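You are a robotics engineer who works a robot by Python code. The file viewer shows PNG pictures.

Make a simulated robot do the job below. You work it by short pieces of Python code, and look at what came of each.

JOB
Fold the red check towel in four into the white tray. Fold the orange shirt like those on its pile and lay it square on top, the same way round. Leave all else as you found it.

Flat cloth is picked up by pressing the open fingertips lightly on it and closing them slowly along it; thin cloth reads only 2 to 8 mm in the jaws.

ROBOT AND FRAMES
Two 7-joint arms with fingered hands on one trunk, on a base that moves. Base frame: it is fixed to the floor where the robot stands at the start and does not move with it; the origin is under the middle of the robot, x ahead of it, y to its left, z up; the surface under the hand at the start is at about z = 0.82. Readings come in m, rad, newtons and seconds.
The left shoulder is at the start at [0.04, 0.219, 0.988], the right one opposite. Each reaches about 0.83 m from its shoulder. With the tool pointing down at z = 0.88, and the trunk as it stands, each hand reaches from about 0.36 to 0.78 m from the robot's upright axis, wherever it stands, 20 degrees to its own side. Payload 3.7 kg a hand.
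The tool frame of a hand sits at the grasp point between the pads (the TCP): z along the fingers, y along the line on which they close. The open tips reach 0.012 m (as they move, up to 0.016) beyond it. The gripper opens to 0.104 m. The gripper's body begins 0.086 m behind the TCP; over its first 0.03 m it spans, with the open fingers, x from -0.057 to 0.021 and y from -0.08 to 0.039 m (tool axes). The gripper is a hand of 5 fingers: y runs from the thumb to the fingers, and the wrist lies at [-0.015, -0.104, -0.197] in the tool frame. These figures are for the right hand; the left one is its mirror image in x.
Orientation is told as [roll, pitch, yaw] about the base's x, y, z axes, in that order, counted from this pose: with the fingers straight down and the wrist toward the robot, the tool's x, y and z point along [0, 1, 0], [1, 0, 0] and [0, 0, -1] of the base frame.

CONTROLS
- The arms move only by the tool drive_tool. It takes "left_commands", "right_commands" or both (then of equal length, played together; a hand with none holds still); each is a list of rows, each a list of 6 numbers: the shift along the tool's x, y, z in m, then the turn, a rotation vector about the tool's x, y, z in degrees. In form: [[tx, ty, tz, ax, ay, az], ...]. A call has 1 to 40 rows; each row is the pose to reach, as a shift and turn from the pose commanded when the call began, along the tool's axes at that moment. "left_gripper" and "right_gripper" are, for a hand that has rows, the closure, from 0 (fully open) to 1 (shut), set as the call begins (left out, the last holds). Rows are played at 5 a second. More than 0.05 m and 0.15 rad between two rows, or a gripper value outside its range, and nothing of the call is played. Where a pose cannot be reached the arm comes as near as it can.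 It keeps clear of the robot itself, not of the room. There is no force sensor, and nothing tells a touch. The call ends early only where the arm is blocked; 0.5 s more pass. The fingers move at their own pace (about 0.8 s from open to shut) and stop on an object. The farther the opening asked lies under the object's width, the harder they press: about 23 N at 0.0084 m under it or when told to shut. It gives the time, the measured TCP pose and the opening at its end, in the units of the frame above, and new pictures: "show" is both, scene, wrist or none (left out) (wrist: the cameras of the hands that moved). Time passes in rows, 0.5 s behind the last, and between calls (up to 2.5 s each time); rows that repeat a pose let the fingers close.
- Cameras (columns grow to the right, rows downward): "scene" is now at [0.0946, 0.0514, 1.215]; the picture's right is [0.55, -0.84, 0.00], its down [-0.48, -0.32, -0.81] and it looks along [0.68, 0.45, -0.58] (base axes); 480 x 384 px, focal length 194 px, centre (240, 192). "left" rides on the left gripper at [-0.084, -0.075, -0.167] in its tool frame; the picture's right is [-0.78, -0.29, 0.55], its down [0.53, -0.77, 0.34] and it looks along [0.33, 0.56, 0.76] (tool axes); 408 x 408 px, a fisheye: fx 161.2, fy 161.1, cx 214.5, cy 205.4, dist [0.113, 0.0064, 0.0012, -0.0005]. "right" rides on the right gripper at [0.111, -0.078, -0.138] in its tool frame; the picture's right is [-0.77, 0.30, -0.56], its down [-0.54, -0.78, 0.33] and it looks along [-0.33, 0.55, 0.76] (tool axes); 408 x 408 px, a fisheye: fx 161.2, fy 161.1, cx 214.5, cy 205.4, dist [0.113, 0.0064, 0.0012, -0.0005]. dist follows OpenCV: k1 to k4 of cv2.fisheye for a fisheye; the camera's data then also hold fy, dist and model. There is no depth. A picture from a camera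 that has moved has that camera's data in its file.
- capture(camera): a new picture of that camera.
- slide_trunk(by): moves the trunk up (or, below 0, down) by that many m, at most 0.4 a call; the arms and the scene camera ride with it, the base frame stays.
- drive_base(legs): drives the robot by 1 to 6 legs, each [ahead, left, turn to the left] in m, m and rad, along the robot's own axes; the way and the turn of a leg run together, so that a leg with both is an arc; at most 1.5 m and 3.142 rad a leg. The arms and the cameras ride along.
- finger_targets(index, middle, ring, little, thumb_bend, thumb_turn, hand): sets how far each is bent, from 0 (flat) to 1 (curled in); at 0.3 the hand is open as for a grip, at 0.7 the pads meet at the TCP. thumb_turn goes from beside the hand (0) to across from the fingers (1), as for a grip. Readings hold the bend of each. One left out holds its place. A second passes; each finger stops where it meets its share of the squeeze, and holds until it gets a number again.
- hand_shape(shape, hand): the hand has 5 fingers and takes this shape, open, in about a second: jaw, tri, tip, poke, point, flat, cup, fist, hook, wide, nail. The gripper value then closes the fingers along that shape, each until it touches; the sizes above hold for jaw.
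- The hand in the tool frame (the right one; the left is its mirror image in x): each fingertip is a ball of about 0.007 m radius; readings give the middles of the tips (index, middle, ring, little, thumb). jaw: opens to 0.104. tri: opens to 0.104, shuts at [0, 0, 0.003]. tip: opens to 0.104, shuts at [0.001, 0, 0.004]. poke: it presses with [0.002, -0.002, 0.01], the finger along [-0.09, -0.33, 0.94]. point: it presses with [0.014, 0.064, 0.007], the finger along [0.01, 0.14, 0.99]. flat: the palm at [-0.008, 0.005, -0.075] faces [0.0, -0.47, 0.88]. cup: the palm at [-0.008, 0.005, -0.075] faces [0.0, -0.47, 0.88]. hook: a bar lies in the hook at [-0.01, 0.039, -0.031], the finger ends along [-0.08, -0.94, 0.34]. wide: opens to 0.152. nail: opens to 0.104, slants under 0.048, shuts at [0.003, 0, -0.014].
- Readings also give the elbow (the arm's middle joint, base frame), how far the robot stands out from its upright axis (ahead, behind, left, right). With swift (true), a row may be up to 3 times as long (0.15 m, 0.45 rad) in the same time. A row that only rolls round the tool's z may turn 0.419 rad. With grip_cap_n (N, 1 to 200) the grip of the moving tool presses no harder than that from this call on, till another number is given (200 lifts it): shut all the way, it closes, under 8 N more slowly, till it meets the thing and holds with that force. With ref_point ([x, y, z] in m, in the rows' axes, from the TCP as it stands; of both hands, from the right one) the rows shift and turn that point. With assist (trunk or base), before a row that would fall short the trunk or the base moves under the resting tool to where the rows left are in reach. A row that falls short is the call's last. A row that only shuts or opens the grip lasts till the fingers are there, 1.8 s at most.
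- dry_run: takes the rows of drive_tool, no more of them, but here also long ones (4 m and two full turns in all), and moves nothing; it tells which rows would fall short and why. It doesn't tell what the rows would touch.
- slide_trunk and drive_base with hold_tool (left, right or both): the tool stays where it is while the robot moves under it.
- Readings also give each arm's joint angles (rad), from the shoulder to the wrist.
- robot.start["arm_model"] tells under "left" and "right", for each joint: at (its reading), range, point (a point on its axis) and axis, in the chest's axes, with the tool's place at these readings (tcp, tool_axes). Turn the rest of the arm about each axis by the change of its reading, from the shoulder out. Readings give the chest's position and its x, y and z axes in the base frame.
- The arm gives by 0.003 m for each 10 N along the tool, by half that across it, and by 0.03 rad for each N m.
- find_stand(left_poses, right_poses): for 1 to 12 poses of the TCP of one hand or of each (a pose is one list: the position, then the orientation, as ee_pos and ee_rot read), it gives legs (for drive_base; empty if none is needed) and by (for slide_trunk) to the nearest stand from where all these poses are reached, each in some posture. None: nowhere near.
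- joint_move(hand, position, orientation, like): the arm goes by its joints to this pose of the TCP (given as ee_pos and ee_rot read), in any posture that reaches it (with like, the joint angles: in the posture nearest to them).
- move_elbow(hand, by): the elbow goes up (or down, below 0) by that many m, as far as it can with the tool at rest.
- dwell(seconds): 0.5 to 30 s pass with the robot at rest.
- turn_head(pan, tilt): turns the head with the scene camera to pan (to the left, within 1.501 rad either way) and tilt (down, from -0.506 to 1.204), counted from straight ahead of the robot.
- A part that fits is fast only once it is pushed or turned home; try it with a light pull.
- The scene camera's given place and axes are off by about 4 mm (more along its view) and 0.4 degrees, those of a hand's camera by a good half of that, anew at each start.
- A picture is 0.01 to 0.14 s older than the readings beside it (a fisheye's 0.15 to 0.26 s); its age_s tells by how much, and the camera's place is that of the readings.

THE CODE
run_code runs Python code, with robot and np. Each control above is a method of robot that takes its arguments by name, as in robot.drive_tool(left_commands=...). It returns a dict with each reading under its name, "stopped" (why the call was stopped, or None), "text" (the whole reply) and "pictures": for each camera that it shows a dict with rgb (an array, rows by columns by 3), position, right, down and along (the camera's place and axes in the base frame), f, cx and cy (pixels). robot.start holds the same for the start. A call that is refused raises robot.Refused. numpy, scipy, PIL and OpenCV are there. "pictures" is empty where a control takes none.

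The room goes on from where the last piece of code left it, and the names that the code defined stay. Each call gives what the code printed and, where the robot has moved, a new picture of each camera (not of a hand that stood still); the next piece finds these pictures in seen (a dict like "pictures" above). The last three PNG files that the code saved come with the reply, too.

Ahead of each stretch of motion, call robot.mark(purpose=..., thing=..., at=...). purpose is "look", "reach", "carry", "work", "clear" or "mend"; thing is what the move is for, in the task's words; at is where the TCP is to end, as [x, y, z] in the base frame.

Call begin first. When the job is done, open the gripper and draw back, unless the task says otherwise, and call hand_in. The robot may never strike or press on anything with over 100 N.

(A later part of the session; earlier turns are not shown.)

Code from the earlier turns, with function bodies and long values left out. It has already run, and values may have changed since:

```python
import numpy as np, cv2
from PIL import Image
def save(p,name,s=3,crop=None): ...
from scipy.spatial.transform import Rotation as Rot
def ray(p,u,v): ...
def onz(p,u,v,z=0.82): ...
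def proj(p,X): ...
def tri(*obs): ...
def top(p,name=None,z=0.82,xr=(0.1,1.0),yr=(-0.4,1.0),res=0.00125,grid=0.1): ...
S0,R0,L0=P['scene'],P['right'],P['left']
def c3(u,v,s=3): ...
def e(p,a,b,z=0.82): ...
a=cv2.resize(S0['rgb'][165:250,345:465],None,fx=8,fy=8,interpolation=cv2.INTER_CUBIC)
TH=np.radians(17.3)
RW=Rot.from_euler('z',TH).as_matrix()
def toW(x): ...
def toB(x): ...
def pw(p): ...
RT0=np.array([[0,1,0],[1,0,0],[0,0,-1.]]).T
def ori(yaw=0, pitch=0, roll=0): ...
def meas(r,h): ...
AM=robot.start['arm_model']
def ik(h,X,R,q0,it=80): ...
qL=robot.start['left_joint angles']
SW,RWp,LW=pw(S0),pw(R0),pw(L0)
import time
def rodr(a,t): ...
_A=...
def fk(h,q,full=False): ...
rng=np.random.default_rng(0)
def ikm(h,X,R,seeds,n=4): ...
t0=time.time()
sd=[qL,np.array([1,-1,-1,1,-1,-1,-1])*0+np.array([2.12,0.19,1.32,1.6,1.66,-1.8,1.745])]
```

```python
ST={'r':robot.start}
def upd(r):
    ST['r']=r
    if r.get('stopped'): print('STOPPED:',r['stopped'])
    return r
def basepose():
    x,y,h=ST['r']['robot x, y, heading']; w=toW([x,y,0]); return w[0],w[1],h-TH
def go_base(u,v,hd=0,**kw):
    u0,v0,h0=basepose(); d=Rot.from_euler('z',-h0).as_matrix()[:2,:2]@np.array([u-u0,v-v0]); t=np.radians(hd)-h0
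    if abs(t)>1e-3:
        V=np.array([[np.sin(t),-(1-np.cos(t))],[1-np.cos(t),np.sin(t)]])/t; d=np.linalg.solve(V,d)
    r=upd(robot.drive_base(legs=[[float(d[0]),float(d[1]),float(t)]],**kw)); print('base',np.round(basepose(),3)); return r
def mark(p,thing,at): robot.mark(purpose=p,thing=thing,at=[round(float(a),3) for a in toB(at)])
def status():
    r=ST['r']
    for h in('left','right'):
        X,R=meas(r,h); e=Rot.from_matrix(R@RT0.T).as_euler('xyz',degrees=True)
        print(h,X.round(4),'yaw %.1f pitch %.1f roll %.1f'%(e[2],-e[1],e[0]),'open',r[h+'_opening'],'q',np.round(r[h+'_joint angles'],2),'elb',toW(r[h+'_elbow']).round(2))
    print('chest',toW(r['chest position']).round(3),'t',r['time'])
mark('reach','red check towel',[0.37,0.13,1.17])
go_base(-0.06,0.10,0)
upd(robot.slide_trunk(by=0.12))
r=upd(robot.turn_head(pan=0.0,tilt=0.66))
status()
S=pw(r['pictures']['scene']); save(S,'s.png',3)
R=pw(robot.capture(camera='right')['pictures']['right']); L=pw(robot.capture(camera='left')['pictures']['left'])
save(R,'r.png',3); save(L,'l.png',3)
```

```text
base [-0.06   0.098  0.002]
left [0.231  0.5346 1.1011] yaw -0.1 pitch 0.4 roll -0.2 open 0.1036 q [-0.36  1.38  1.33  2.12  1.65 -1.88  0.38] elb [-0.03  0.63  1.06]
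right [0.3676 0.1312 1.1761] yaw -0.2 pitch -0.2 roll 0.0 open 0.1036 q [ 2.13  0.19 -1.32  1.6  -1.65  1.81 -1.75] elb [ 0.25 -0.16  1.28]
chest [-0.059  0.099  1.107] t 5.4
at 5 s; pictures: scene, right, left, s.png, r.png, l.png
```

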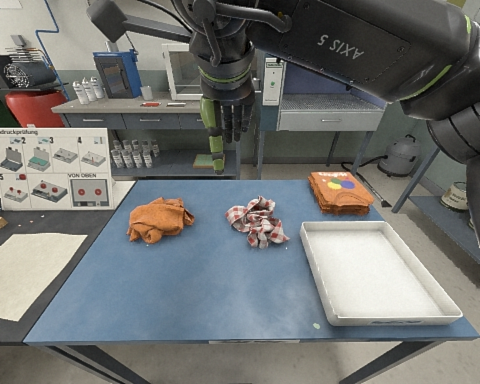

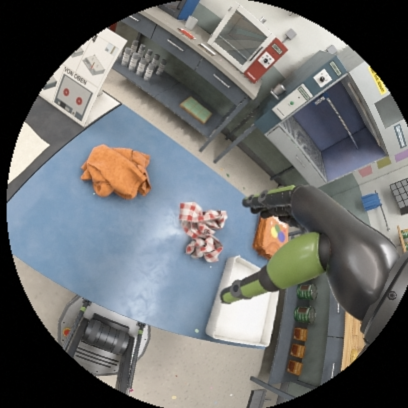

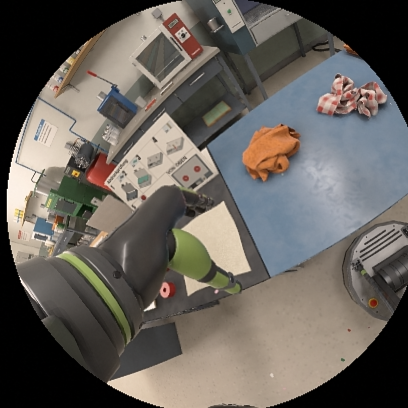

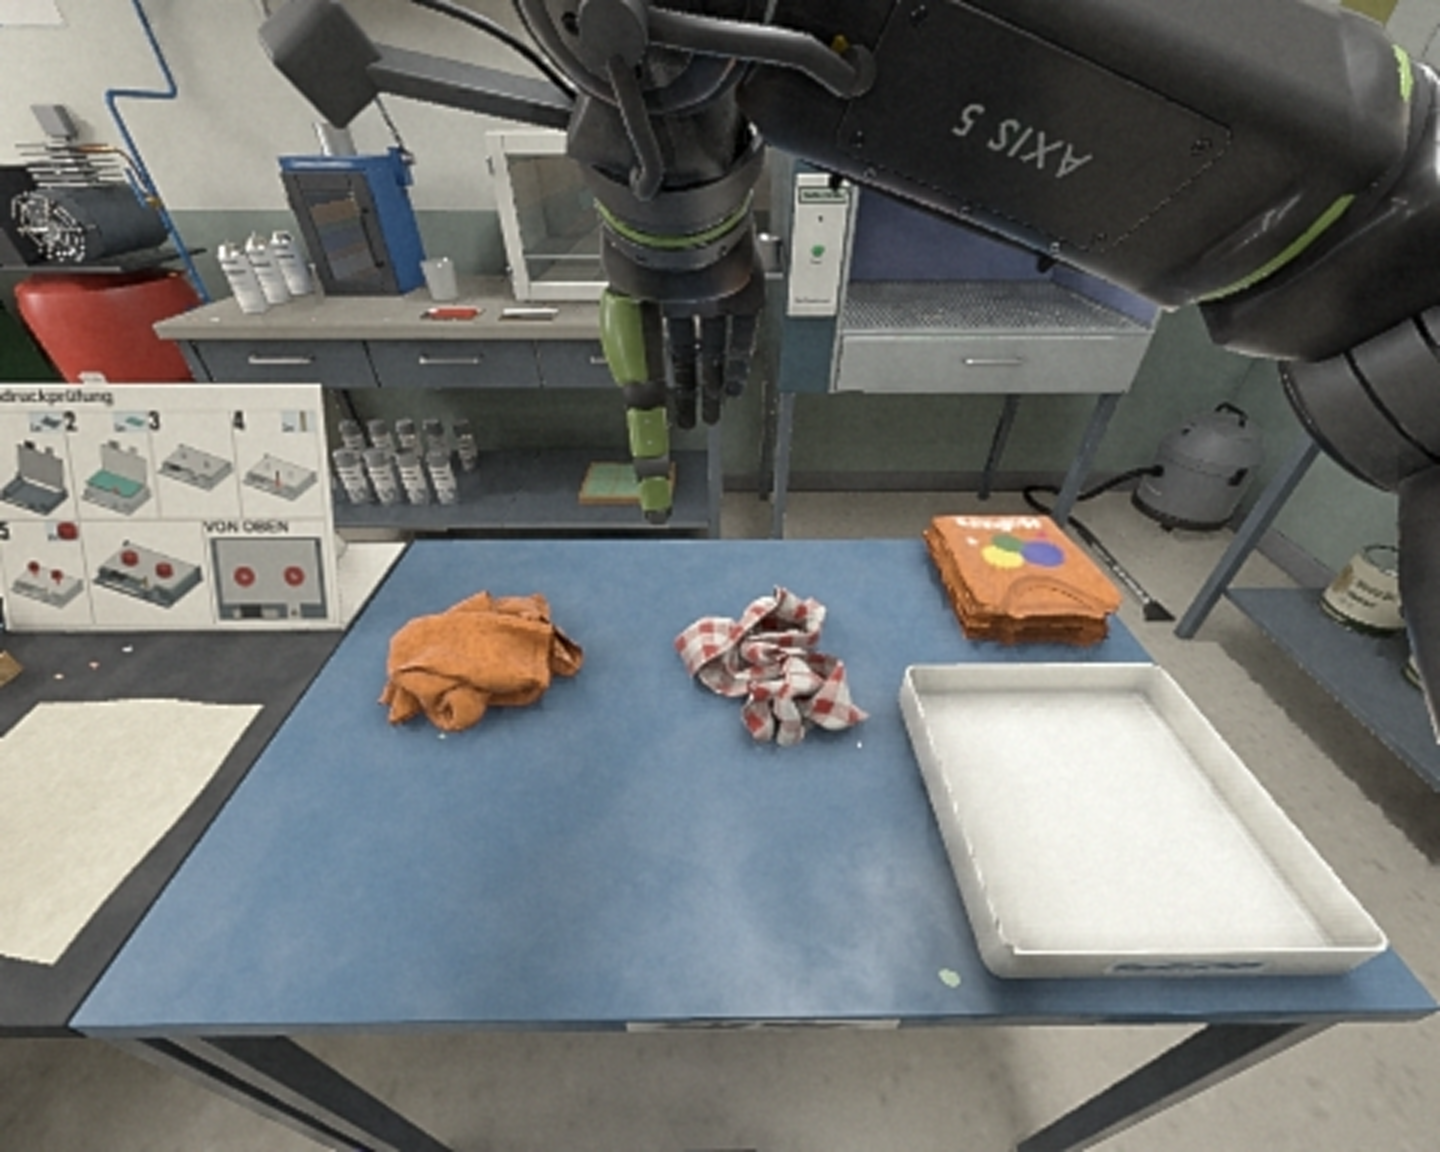

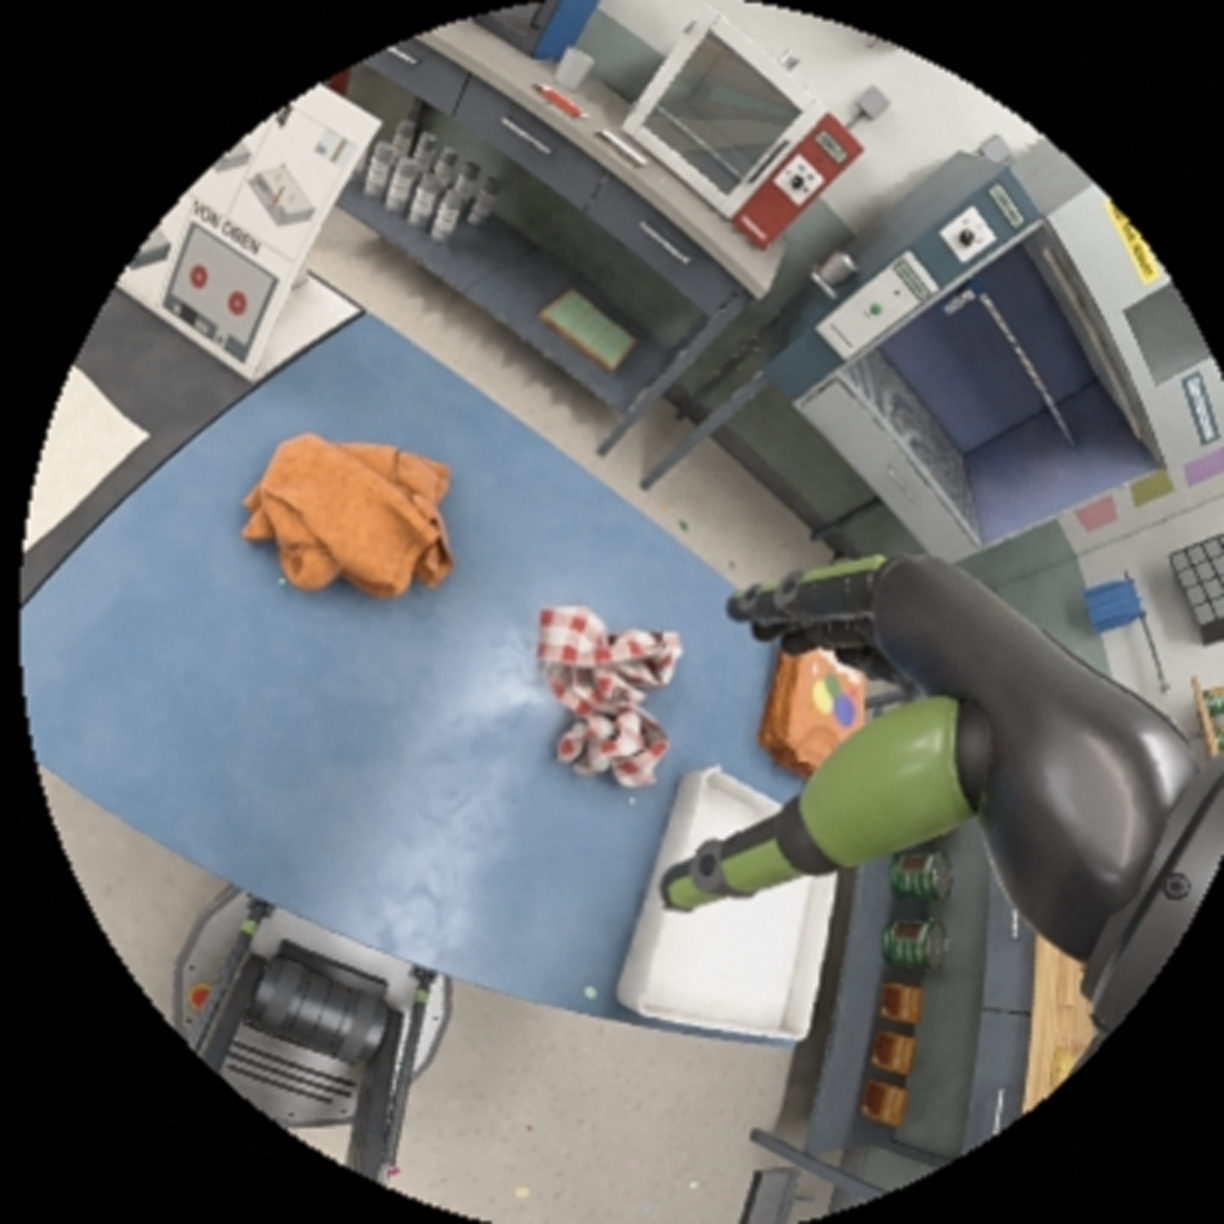

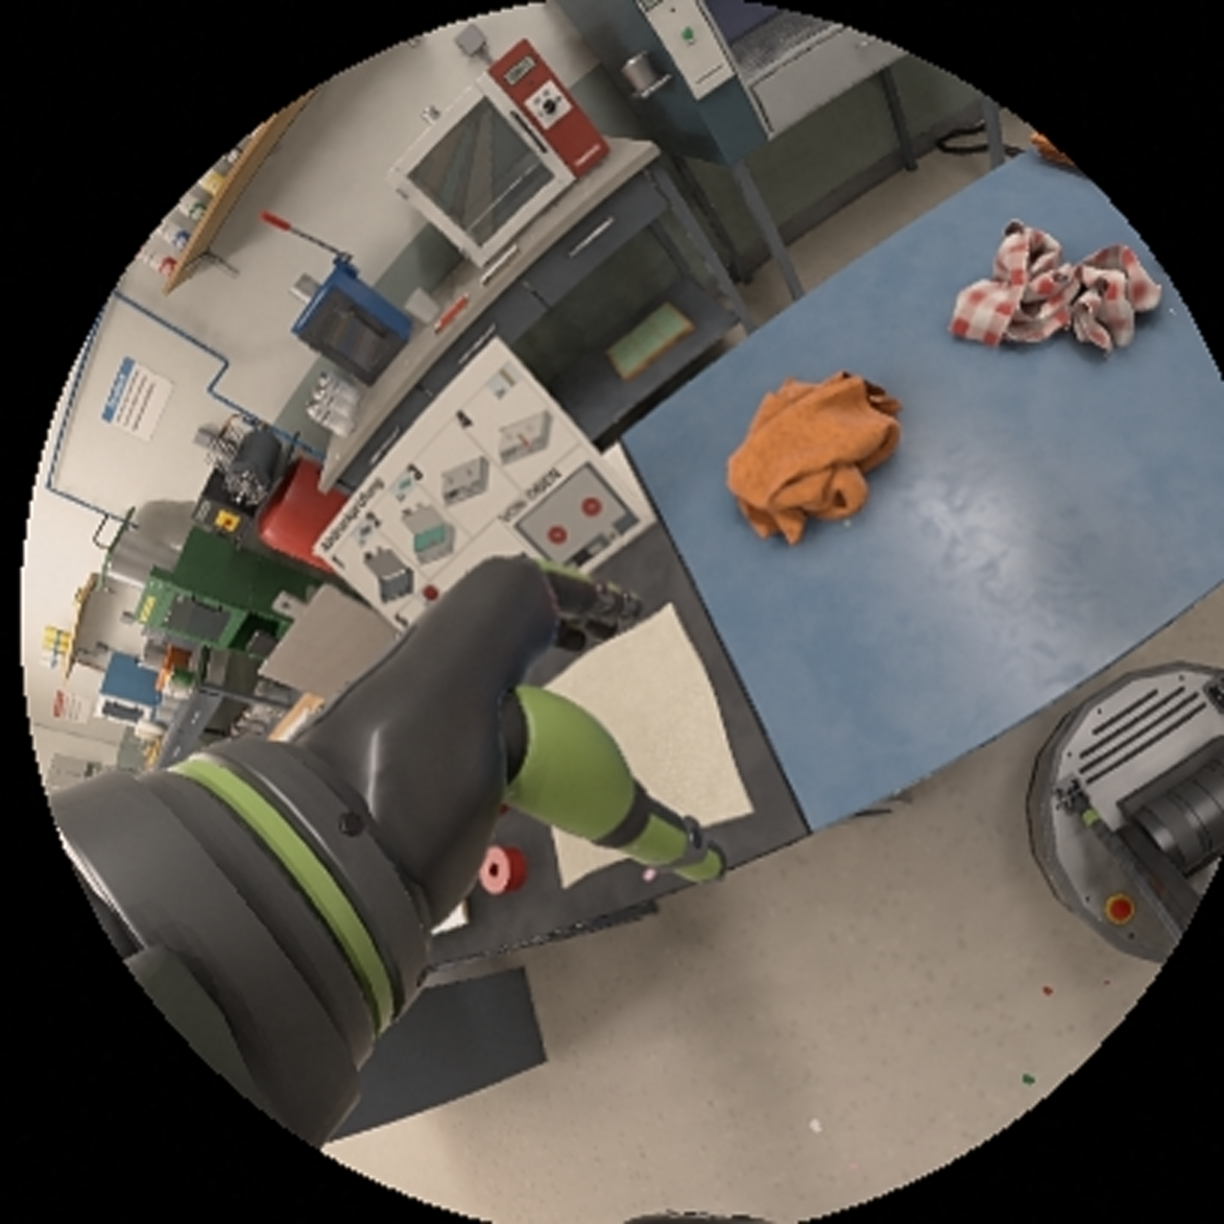

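```python
from scipy.spatial.transform import Slerp
from scipy.interpolate import PchipInterpolator
CMD={}
def sync(hs=('left','right')):
    for h in hs: CMD[h]=meas(ST['r'],h)
sync()
def plan(left=None,right=None,step=0.04,astep=0.12,hold=0,ease=True,n=None):
    W={h:w for h,w in(('left',left),('right',right)) if w is not None}
    K=max(len(w) for w in W.values()); Ps={};Rs={}
    for h,w in W.items():
        ps=[CMD[h][0]];rs=[CMD[h][1]]
        for k in range(K):
            it=w[min(k,len(w)-1)]
            if it is None: ps.append(ps[-1]); rs.append(rs[-1])
            elif len(it)==2: ps.append(np.array(it[0],float)); rs.append(it[1])
            else: ps.append(np.array(it,float)); rs.append(rs[-1])
        Ps[h]=np.array(ps); Rs[h]=Rot.from_matrix(np.array(rs))
    seg=np.array([max(max(np.linalg.norm(Ps[h][k+1]-Ps[h][k])/step,(Rs[h][k+1]*Rs[h][k].inv()).magnitude()/astep) for h in W)+1e-3 for k in range(K)])
    s=np.r_[0,np.cumsum(seg)]
    N=n or int(np.ceil(s[-1]+(1.5 if ease else 0)))
    while True:
        w=np.ones(N)
        if ease and N>=3: w[0]=0.5; w[-1]=0.35
        if ease and N>=6: w[1]=0.85; w[-2]=0.7
        t=np.minimum(np.cumsum(w)/w.sum()*s[-1],s[-1]); out={}; ok=True
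        for h in W:
            p=PchipInterpolator(s,Ps[h])(t); r=Slerp(s,Rs[h])(t)
            pp=np.r_[[Ps[h][0]],p]; rr=Rot.concatenate([Rs[h][0],r])
            if np.linalg.norm(np.diff(pp,axis=0),axis=1).max()>0.0495 or (rr[1:]*rr[:-1].inv()).magnitude().max()>0.148: ok=False
            out[h]=[(p[i],r[i].as_matrix()) for i in range(N)]; out[h]+= [out[h][-1]]*hold
        if ok: return out
        N+=1
def rows(h,poses):
    X0,R0_=CMD[h]
    return [[float(a) for a in np.r_[R0_.T@(p-X0),np.degrees(Rot.from_matrix(R0_.T@r).as_rotvec())]] for p,r in poses]
def dry(left=None,right=None,**kw):
    o=plan(left,right,**kw); a={h+'_commands':rows(h,v[:40]) for h,v in o.items()}
    r=robot.dry_run(**a); print('rows',len(list(o.values())[0]),r['text'][:900]); return r
def play(o,lg=None,rg=None,**extra):
    N=len(list(o.values())[0])
    for i in range(0,N,40):
        a={h+'_commands':rows(h,v[i:i+40]) for h,v in o.items()}
        if lg is not None: a['left_gripper']=float(lg)
        if rg is not None: a['right_gripper']=float(rg)
        r=upd(robot.drive_tool(**a,**extra))
        for h,v in o.items(): CMD[h]=v[i:i+40][-1]
        if r.get('stopped'):
            print(r['text'][:600]); sync(list(o)); raise RuntimeError('stopped')
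    for h in o:
        X,Rm=meas(r,h); print(' ',h,'at',X.round(4),'err mm',((X-CMD[h][0])*1000).round(1),'deg',np.degrees(Rot.from_matrix(Rm@CMD[h][1].T).as_rotvec()).round(1),'open',r[h+'_opening'])
    return r
def move(left=None,right=None,lg=None,rg=None,extra={},**kw): return play(plan(left,right,**kw),lg,rg,**extra)
def cap(c): return pw(robot.capture(camera=c)['pictures'][c])
def caps():
    global S,L,R
    S,L,R=cap('scene'),cap('left'),cap('right')
def view(p,X,name=None,fov=0.3,n=900,up=(1,0,0),marks=[]):
    # virtual pinhole view from camera p towards point X, 'fov' metres wide there
    o=np.array(p['position']); a=np.array(X,float)-o; D=np.linalg.norm(a); a/=D
    up=np.array(up,float); rt=np.cross(a,up); rt/=np.linalg.norm(rt); dn=np.cross(a,rt)
    f=n*D/fov; g=(np.arange(n)-n/2)/f; U,V=np.meshgrid(g,g)
    uv=proj(p,o+a+U[...,None]*rt+V[...,None]*dn).astype(np.float32)
    im=np.ascontiguousarray(cv2.remap(p['rgb'],uv[...,0],uv[...,1],cv2.INTER_LANCZOS4))
    q=dict(position=o,right=rt,down=dn,along=a,f=f,cx=n/2,cy=n/2,rgb=im.copy())
    for m in marks:
        c=proj(q,np.array(m,float)); cv2.circle(im,(int(c[0]),int(c[1])),5,(0,255,0),1)
    if name: Image.fromarray(im).save(name)
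    return q
lw=[([0.44,0.24,0.97],ori(-20))]; rw=[([0.50,-0.10,0.97],ori(20))]
dry(lw,rw)
```

```text
rows 12 every row is in reach
left fingertips at the last pose, as now bent (base frame): [[0.406, 0.35, 0.969], [0.408, 0.367, 0.968], [0.409, 0.384, 0.972], [0.407, 0.399, 0.991], [0.289, 0.362, 0.97]]
right fingertips at the last pose, as now bent (base frame): [[0.55, 0.092, 0.968], [0.561, 0.079, 0.967], [0.571, 0.066, 0.971], [0.579, 0.052, 0.99], [0.46, 0.016, 0.968]]
at 5 s; pictures: scene
```

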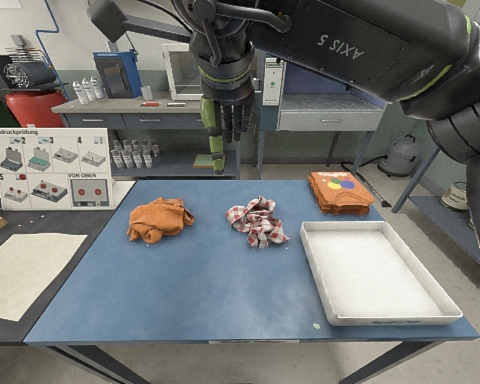

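```python
mark('reach','red check towel',[0.50,-0.10,0.95])
lw=[([0.55,0.21,0.945],ori(-10))]; rw=[([0.50,-0.10,0.95],ori(10))]
move(lw,rw,lg=0.4,rg=0.4); status(); caps()
print(ST['r']['left_fingertips'],ST['r']['right_fingertips'])
VL=view(L,[0.53,0.04,0.85],'l.png',fov=0.3); VR=view(R,[0.53,0.04,0.85],'r.png',fov=0.3); VS=view(S,[0.53,0.04,0.85],'s.png',fov=0.3)
```

```text
left at [0.5289 0.2306 0.9564] err mm [-21.1  20.6  11.4] deg [ 0.2 -0.2  0.8] open 0.0624
  right at [ 0.4962 -0.0942  0.9569] err mm [-3.8  5.8  6.9] deg [ 0.3 -0.1 -0.6] open 0.0628
left [0.5289 0.2306 0.9564] yaw -9.2 pitch 0.1 roll 0.2 open 0.0624 q [-1.16  2.56  1.12  1.62  1.37 -0.93  0.99] elb [0.23 0.48 1.21]
right [ 0.4962 -0.0942  0.9569] yaw 9.4 pitch 0.2 roll 0.3 open 0.0628 q [ 1.66  0.86 -1.54  1.79 -1.96  1.19 -2.3 ] elb [ 0.2  -0.35  1.13]
chest [-0.057  0.097  1.108] t 9.0
[[-0.0065, 0.0382, 0.0042], [0.0114, 0.0379, 0.0035], [0.0269, 0.0393, -0.0003], [0.042, 0.0386, -0.0118], [0.0004, -0.0401, 0.0028]] [[0.0062, 0.0382, 0.0038], [-0.0114, 0.0377, 0.0036], [-0.0271, 0.0393, -0.0005], [-0.0425, 0.0381, -0.0117], [0.0006, -0.0387, 0.0027]]
at 9 s; pictures: scene, right, left, l.png, r.png, s.png
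```

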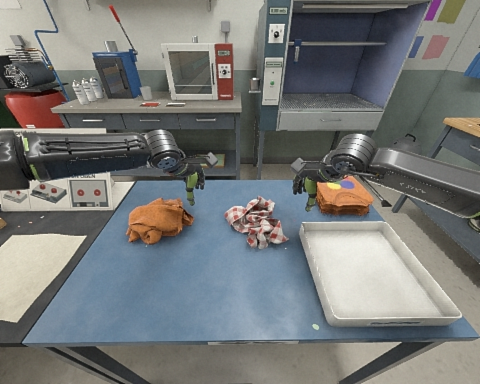

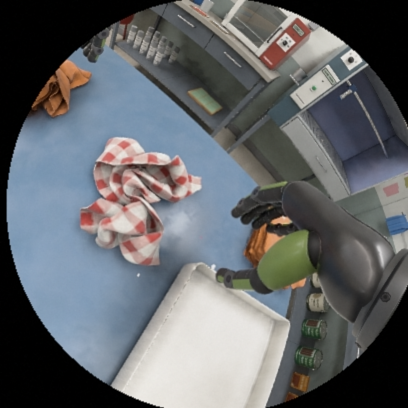

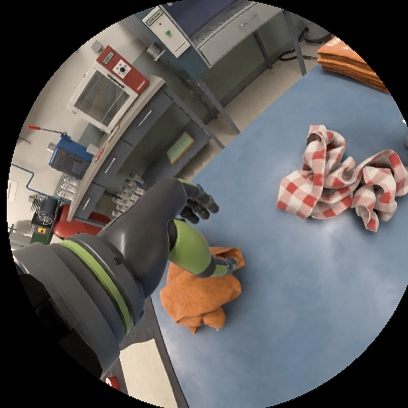

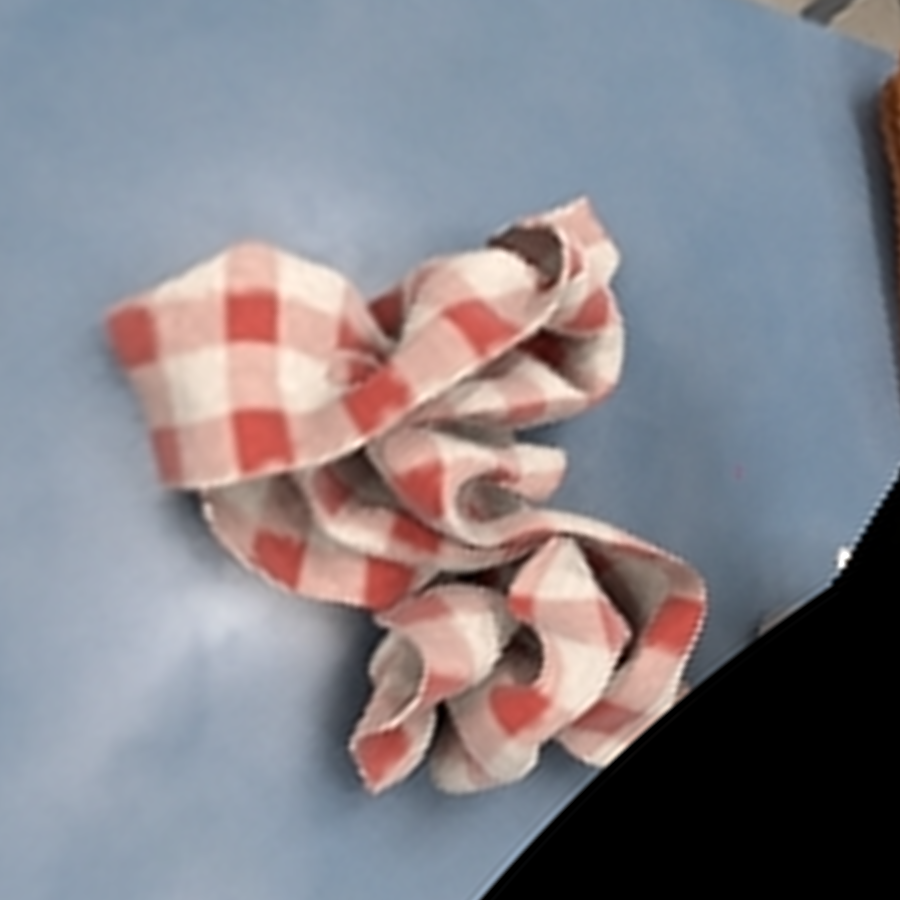

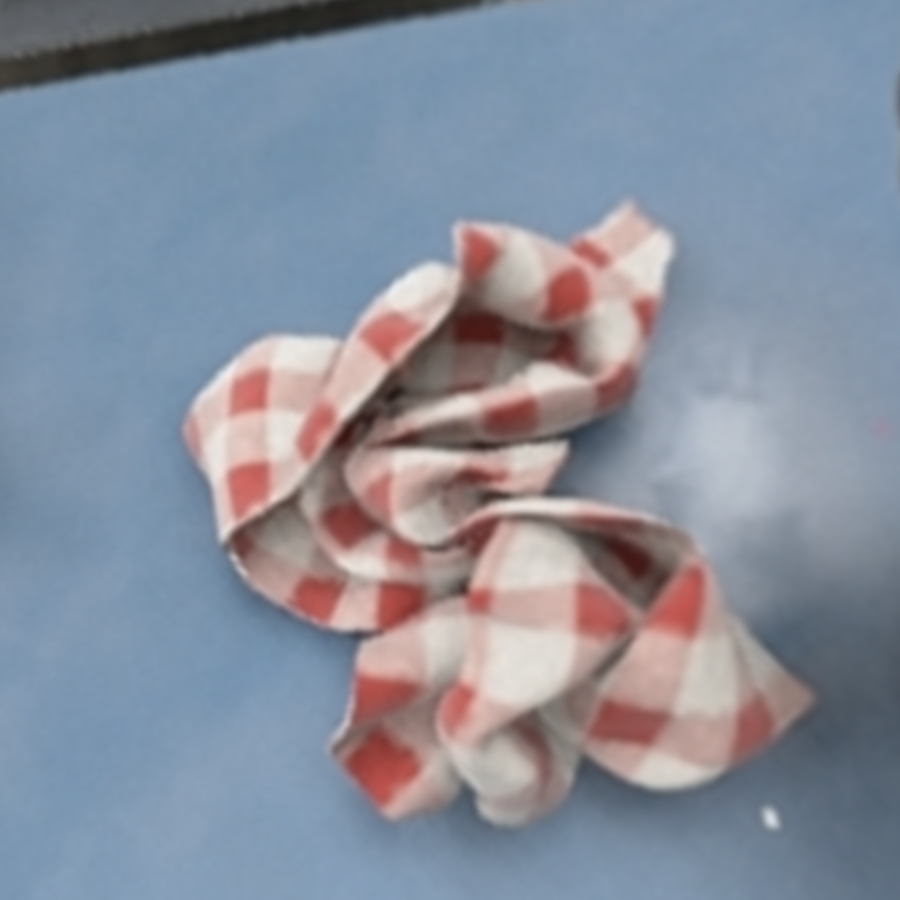

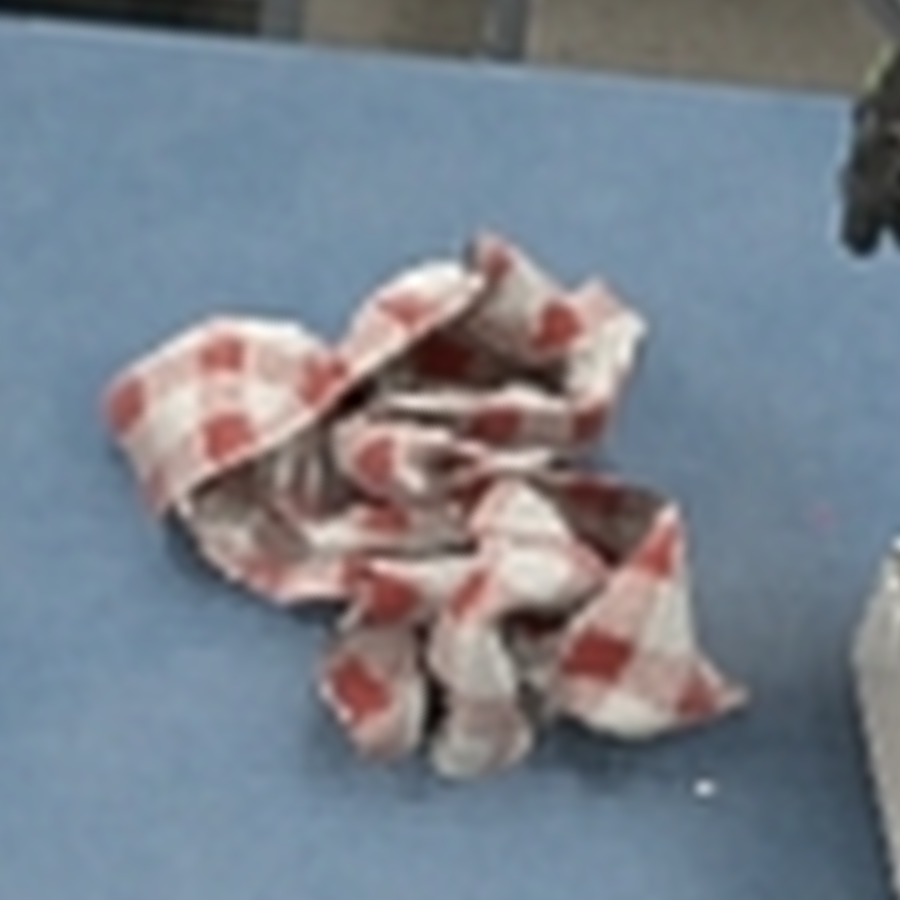

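```python
print(ST['r']['text'][:500])
def chest():
    r=ST['r']; return toW(r['chest position']), RW.T@np.array(r['chest axes']).T
def ikw(h,X,Rm,seeds,n=0):
    c,A=chest(); return ikm(h,A.T@(np.array(X)-c),A.T@Rm,seeds,n)
qr=np.array(ST['r']['right_joint angles'])
xr,rr,pr,ar=fk('right',qr,True); print(xr,pr[3])
import itertools
M=np.diag([1,-1,1.])
for sg in itertools.product([1,-1],repeat=5):
    q=qr*np.array([1,sg[0],sg[1],1,sg[2],sg[3],sg[4]])
    x,r_,p_,a_=fk('left',q,True)
    if np.linalg.norm(M@x-xr)<0.03: print(sg,x,p_[3],np.round(M@r_-rr,2))
print(np.array(ST['r']['chest axes']))
```

```text
time: 9.0
left_ee_pos: [0.4364, 0.3775, 0.9564]
left_ee_rot: [0.004, -0.002, 0.141]
left_opening: 0.0624
left_shape: jaw
left_bend: [0.46, 0.46, 0.46, 0.47, 0.46, 0.99]
left_fingertips: [[-0.0065, 0.0382, 0.0042], [0.0114, 0.0379, 0.0035], [0.0269, 0.0393, -0.0003], [0.042, 0.0386, -0.0118], [0.0004, -0.0401, 0.0028]]
left_joint angles: [-1.157, 2.557, 1.121, 1.616, 1.367, -0.927, 0.986]
left_elbow: [0.0811, 0.525, 1.2112]
left hand out of reach, approached as far as the arm can: row 13 (row 13:
[ 0.55276768 -0.19468581 -0.14944042] [ 0.26049537 -0.44910324  0.02047998]
(1, 1, 1, 1, 1) [ 0.55283961  0.19108193 -0.14849223] [0.26044335 0.44472423 0.02234138] [[ 0.32  0.    0.  ]
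 [-1.97 -0.   -0.  ]
 [-0.01 -0.   -0.  ]]
(-1, -1, -1, 1, -1) [ 0.55750688  0.21401848 -0.14871416] [ 0.2604175  -0.01083259  0.02139347] [[ 0.    0.   -0.  ]
 [-1.97 -0.32 -0.01]
 [ 0.   -0.    0.  ]]
[[ 9.537e-01  3.007e-01 -2.400e-03]
 [-3.007e-01  9.537e-01  3.000e-04]
 [ 2.400e-03  4.000e-04  1.000e+00]]
at 9 s; pictures: none, as the robot has not moved
```

```python
print('A',tri((VL,585,198),(VR,630,200),(VS,597,278)))
print('A2',tri((VL,619,268),(VR,675,243),(VS,646,322)))
print('Btip',tri((VL,374,795),(VR,390,820),(VS,372,757)))
print('B2',tri((VL,350,748),(VR,331,748),(VS,320,680)))
print('C',tri((VR,816,700),(VS,748,695)))
print('D',tri((VL,565,452),(VR,570,443)))
print('fold',tri((VL,165,485),(VR,226,542),(VS,163,515)))
print('peak',tri((VL,565,235),(VR,458,222),(VS,485,235)))
print('crumb',tri((VR,770,817),(VS,705,788)))
B0=[0.44,0.065,0.84]
a=view(L,B0,fov=0.12,n=500)['rgb'];b=view(R,B0,fov=0.12,n=500)['rgb'];c=view(RWp,B0,fov=0.12,n=500)['rgb'];d=view(LW,B0,fov=0.12,n=500)['rgb'];e_=view(S,B0,fov=0.12,n=500)['rgb'];f_=view(SW,B0,fov=0.12,n=500)['rgb']
Image.fromarray(np.vstack([np.hstack([a,b,c]),np.hstack([d,e_,f_])])).save('a.png')
def multi(X,ps,name,fov=0.12,n=500,cols=3,**kw):
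    vs=[view(p,X,fov=fov,n=n,**kw) for p in ps]; ims=[v['rgb'] for v in vs]
    while len(ims)%cols: ims.append(ims[0]*0)
    Image.fromarray(np.vstack([np.hstack(ims[i:i+cols]) for i in range(0,len(ims),cols)])).save(name); return vs
multi([0.625,-0.01,0.84],[L,R,RWp,LW,S,SW],'b.png');multi([0.46,-0.03,0.84],[L,R,RWp,LW,S,SW],'c.png');
```

```text
A (array([ 0.6495, -0.0258,  0.8312]), [0.0053, 0.0055, 0.0067])
A2 (array([ 0.6201, -0.0403,  0.8353]), [0.0028, 0.0045, 0.005])
Btip (array([0.419 , 0.0602, 0.8311]), [0.0037, 0.0019, 0.0022])
B2 (array([0.4351, 0.0754, 0.8473]), [0.0042, 0.0019, 0.0044])
C (array([ 0.4485, -0.0597,  0.8339]), [0.0032, 0.0032])
D (array([ 5.300e-01, -5.000e-04,  8.543e-01]), [0.0033, 0.0033])
fold (array([0.5136, 0.1299, 0.8252]), [0.0028, 0.0008, 0.0032])
peak (array([0.5828, 0.0294, 0.9022]), [0.0046, 0.0027, 0.0052])
crumb (array([ 0.4187, -0.0445,  0.824 ]), [0.0024, 0.0024])
at 9 s; pictures: a.png, b.png, c.png
```

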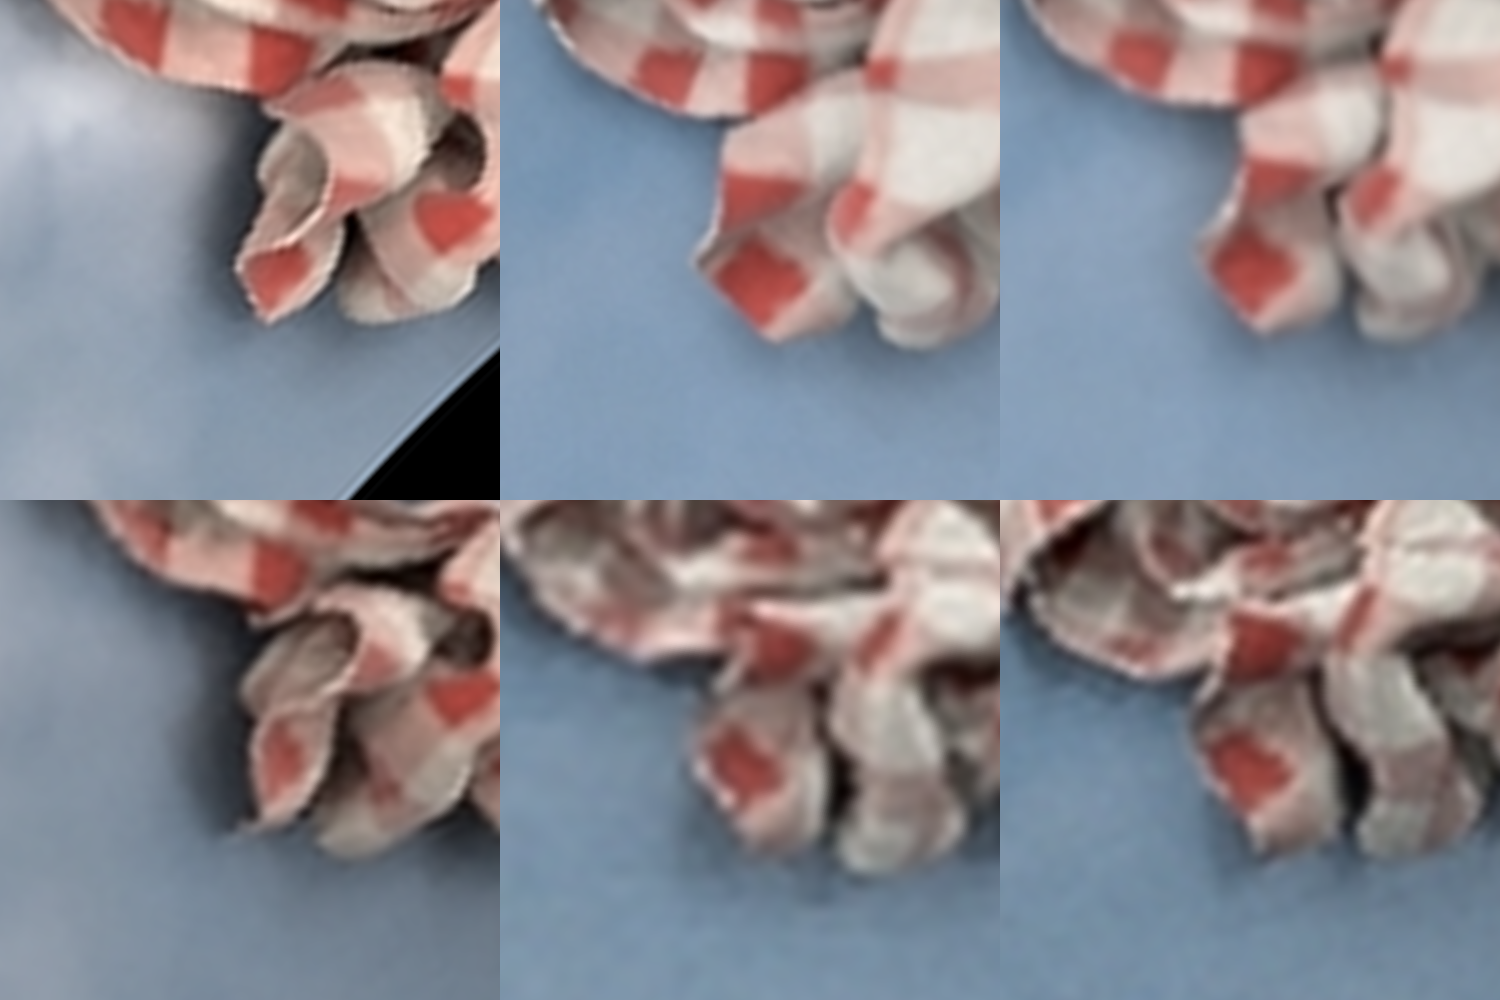

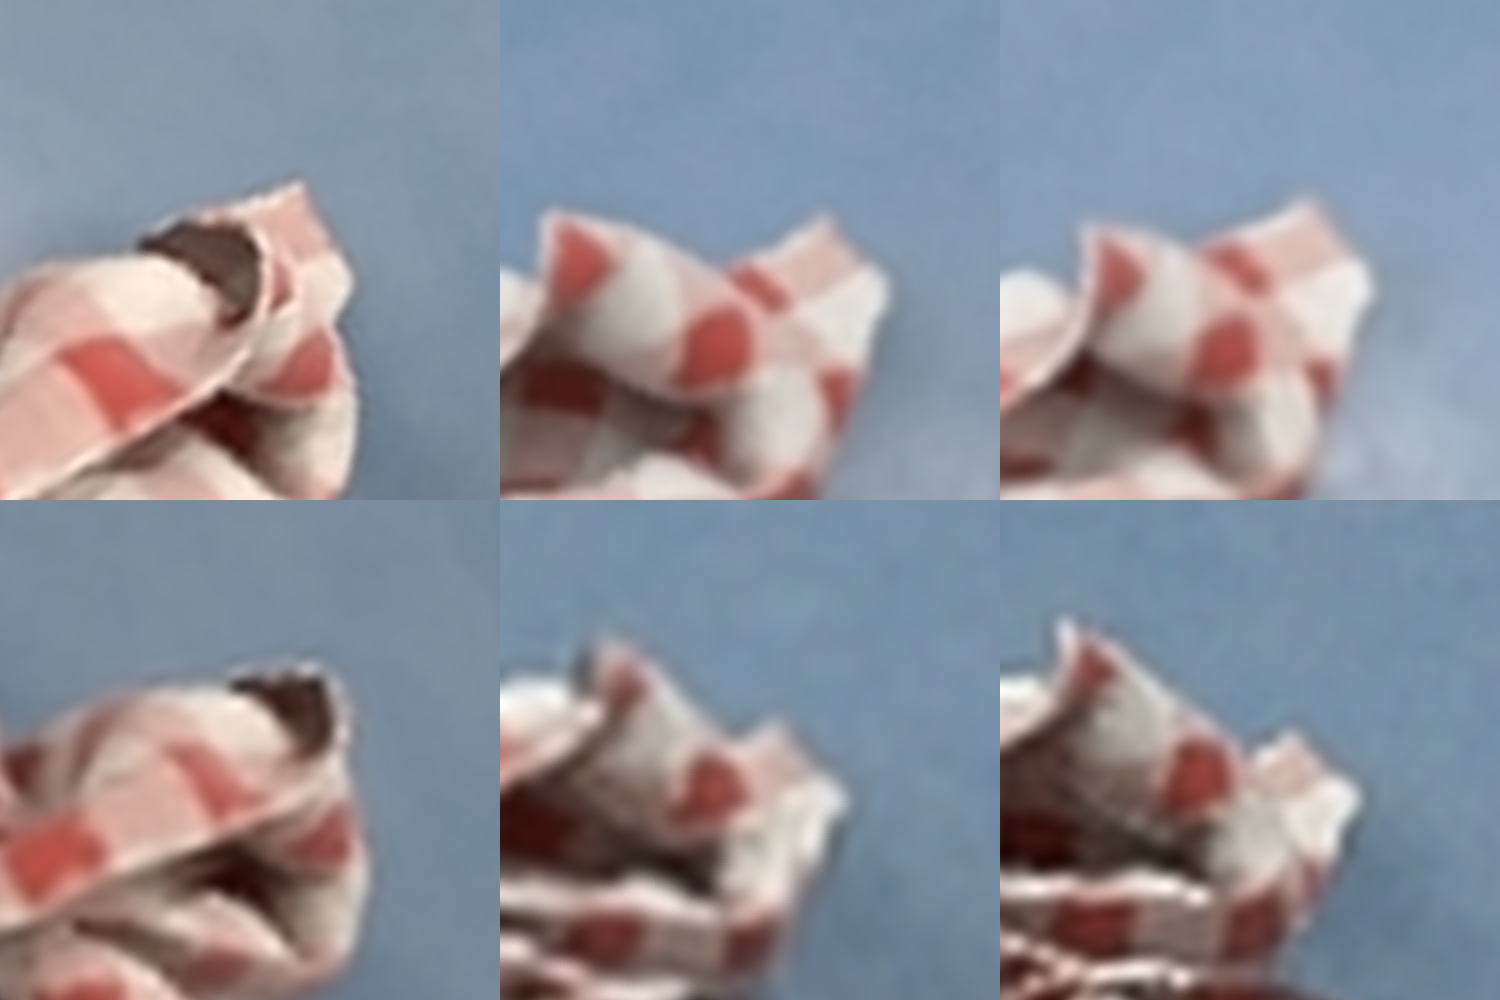

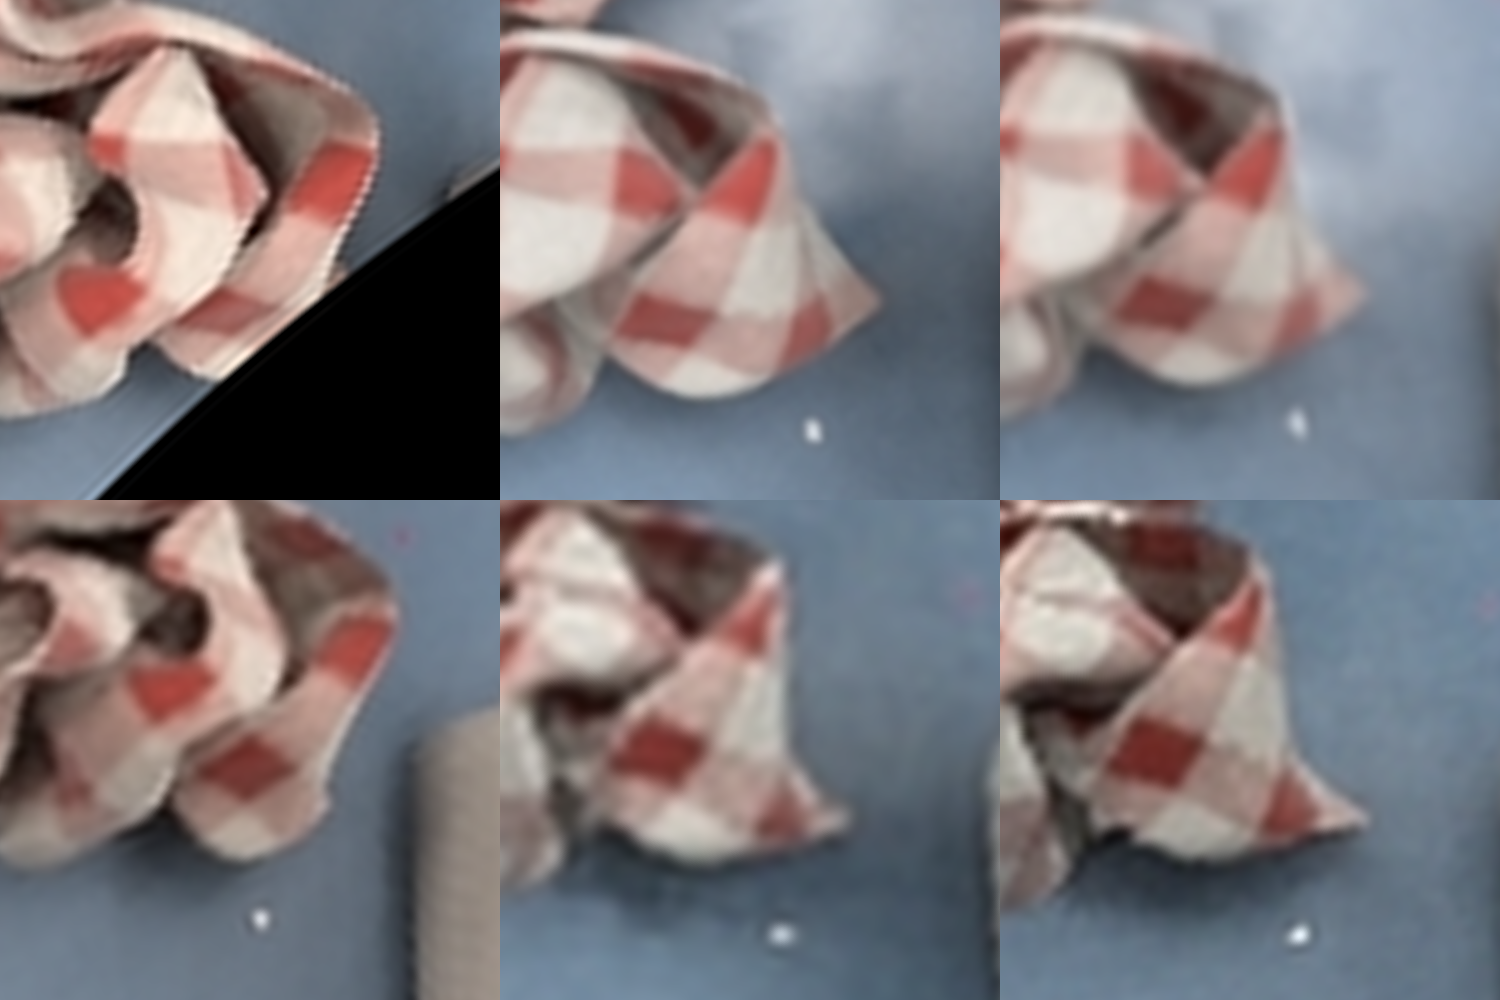

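```python
def eul(Rw): return [float(a) for a in Rot.from_matrix(RW@Rw@RT0.T).as_euler('xyz')]
for h,X,yaw,sdq in(('left',[0.40,0.15,0.97],-20,[1.5,0.9,-1.5,1.9,1.2,-1.3,0.9]),('left',[0.428,0.068,0.825],-20,[1.5,0.9,-1.5,1.9,1.2,-1.3,0.9]),('left',[0.428,0.25,0.825],-80,[1.5,0.9,-1.5,1.9,1.2,-1.3,0.9]),
   ('right',[0.632,-0.02,0.825],55,qr),('right',[0.45,-0.1,0.825],85,qr),('right',[0.45,-0.1,0.825],-20,qr)):
    q,e_=ikw(h,X,ori(yaw),[sdq]); c,A=chest(); print(h,X,yaw,q.round(2),round(e_,4),(A@fk(h,q,True)[2][3]+c).round(2))
sync()
dry(None,[([0.625,-0.025,0.90],ori(50)),([0.632,-0.02,0.83],ori(50))])
```

```text
left [0.4, 0.15, 0.97] -20 [ 1.64  0.63 -1.44  2.06  1.12 -1.39  1.11] 0.0 [0.25 0.48 1.13]
left [0.428, 0.068, 0.825] -20 [ 1.38  0.35 -1.62  1.79  0.76 -1.23  1.23] 0.0004 [0.28 0.41 1.05]
left [0.428, 0.25, 0.825] -80 [ 1.3   0.85 -1.46  1.61  1.84 -0.99 -0.8 ] 0.0 [0.2  0.54 1.05]
right [0.632, -0.02, 0.825] 55 [ 1.94  0.53 -2.43  1.22 -1.47  0.32 -2.97] 0.2236 [ 0.25 -0.27  1.2 ]
right [0.45, -0.1, 0.825] 85 [ 1.97  0.71 -2.54  1.94 -2.01  0.15 -2.97] 0.1219 [ 0.22 -0.32  1.19]
right [0.45, -0.1, 0.825] -20 [ 1.44  0.8  -1.69  1.95 -2.4   1.41 -1.51] 0.0001 [ 0.22 -0.34  1.07]
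rows 10 right hand would fall short: row 5, 6, 7, 8, 9, 10 (row 5: joint 7 at its end (1 is at the shoulder); short by 0.021 m and 0.105 rad; another posture of the arm reaches the last pose; with assist the robot looks for a place from which the rows are in reach)
right fingertips at the last pose, as now bent (base frame): [[0.618, 0.206, 0.826], [0.634, 0.2, 0.826], [0.649, 0.194, 0.83], [0.662, 0.188, 0.841], [0.594, 0.133, 0.827]]
at 9 s; pictures: scene
```

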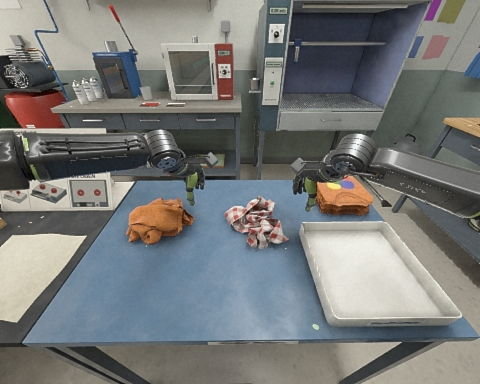

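```python
def jmove(h,X,Rw,like):
    r=upd(robot.joint_move(hand=h,position=[float(a) for a in toB(X)],orientation=eul(Rw),like=[float(a) for a in like]))
    CMD[h]=(np.array(X,float),Rw); print(r['text'][-300:]); return r
Xr=[0.60,-0.04,0.96]; q,e_=ikw('right',Xr,ori(50),[[1.4,0.6,-1.4,1.3,1.3,-0.9,-0.1]]); print(q,e_)
mark('reach','red check towel',Xr)
jmove('right',Xr,ori(50),q); status()
Xl=[0.41,0.17,0.97]; q,e_=ikw('left',Xl,ori(-20),[[1.4,0.6,-1.3,2.0,1.1,-1.4,1.1]]); print(q,e_)
mark('reach','red check towel',Xl)
jmove('left',Xl,ori(-20),q); status()
caps()
multi([0.625,-0.01,0.84],[R,L,S],'a.png');multi([0.44,0.065,0.84],[R,L,S],'b.png');
```

```text
[ 1.54836235  0.44628004 -1.30817309  0.93341559  1.6572272  -1.16604562
 -0.43073123] 8.800897115999083e-05
1521, 1.1121]
trunk travel left (down, up): [-0.345, 0.126]
robot x, y, heading: [-0.0865, 0.0761, 0.304]
stands out: [0.73, 0.38, 0.46, 0.41]
chest position: [-0.0825, 0.0759, 1.1069]
chest axes: [[0.9537, 0.3007, -0.0031], [-0.3007, 0.9537, 0.0], [0.0029, 0.0009, 1.0]]
head pan, tilt: [0.0, 0.661]
left [0.5289 0.2307 0.9563] yaw -9.2 pitch 0.1 roll 0.2 open 0.0624 q [-1.14  2.56  1.11  1.62  1.38 -0.92  0.99] elb [0.23 0.48 1.21]
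right [ 0.5999 -0.0397  0.9597] yaw 50.2 pitch 0.2 roll -0.1 open 0.0628 q [ 1.57  0.46 -1.36  0.95  1.71 -1.14 -0.44] elb [ 0.27 -0.24  1.11]
chest [-0.056  0.097  1.107] t 16.1
[ 1.50558495  0.66237513 -1.28285533  2.04696629  1.09040111 -1.4616334
  0.99505212] 5.062868356491817e-05
.1521, 1.1131]
trunk travel left (down, up): [-0.345, 0.126]
robot x, y, heading: [-0.0865, 0.0761, 0.304]
stands out: [0.73, 0.38, 0.47, 0.41]
chest position: [-0.0825, 0.076, 1.1088]
chest axes: [[0.9537, 0.3007, -0.0029], [-0.3007, 0.9537, 0.0], [0.0028, 0.0008, 1.0]]
head pan, tilt: [0.0, 0.661]
left [0.4103 0.1702 0.9692] yaw -19.8 pitch 0.2 roll -0.2 open 0.0624 q [ 1.47  0.65 -1.25  2.05  1.07 -1.48  0.99] elb [0.24 0.49 1.09]
right [ 0.6    -0.0399  0.9594] yaw 50.2 pitch 0.1 roll -0.1 open 0.0628 q [ 1.57  0.46 -1.36  0.94  1.71 -1.14 -0.44] elb [ 0.27 -0.24  1.11]
chest [-0.056  0.097  1.109] t 21.7
at 22 s; pictures: scene, right, left, a.png, b.png
```

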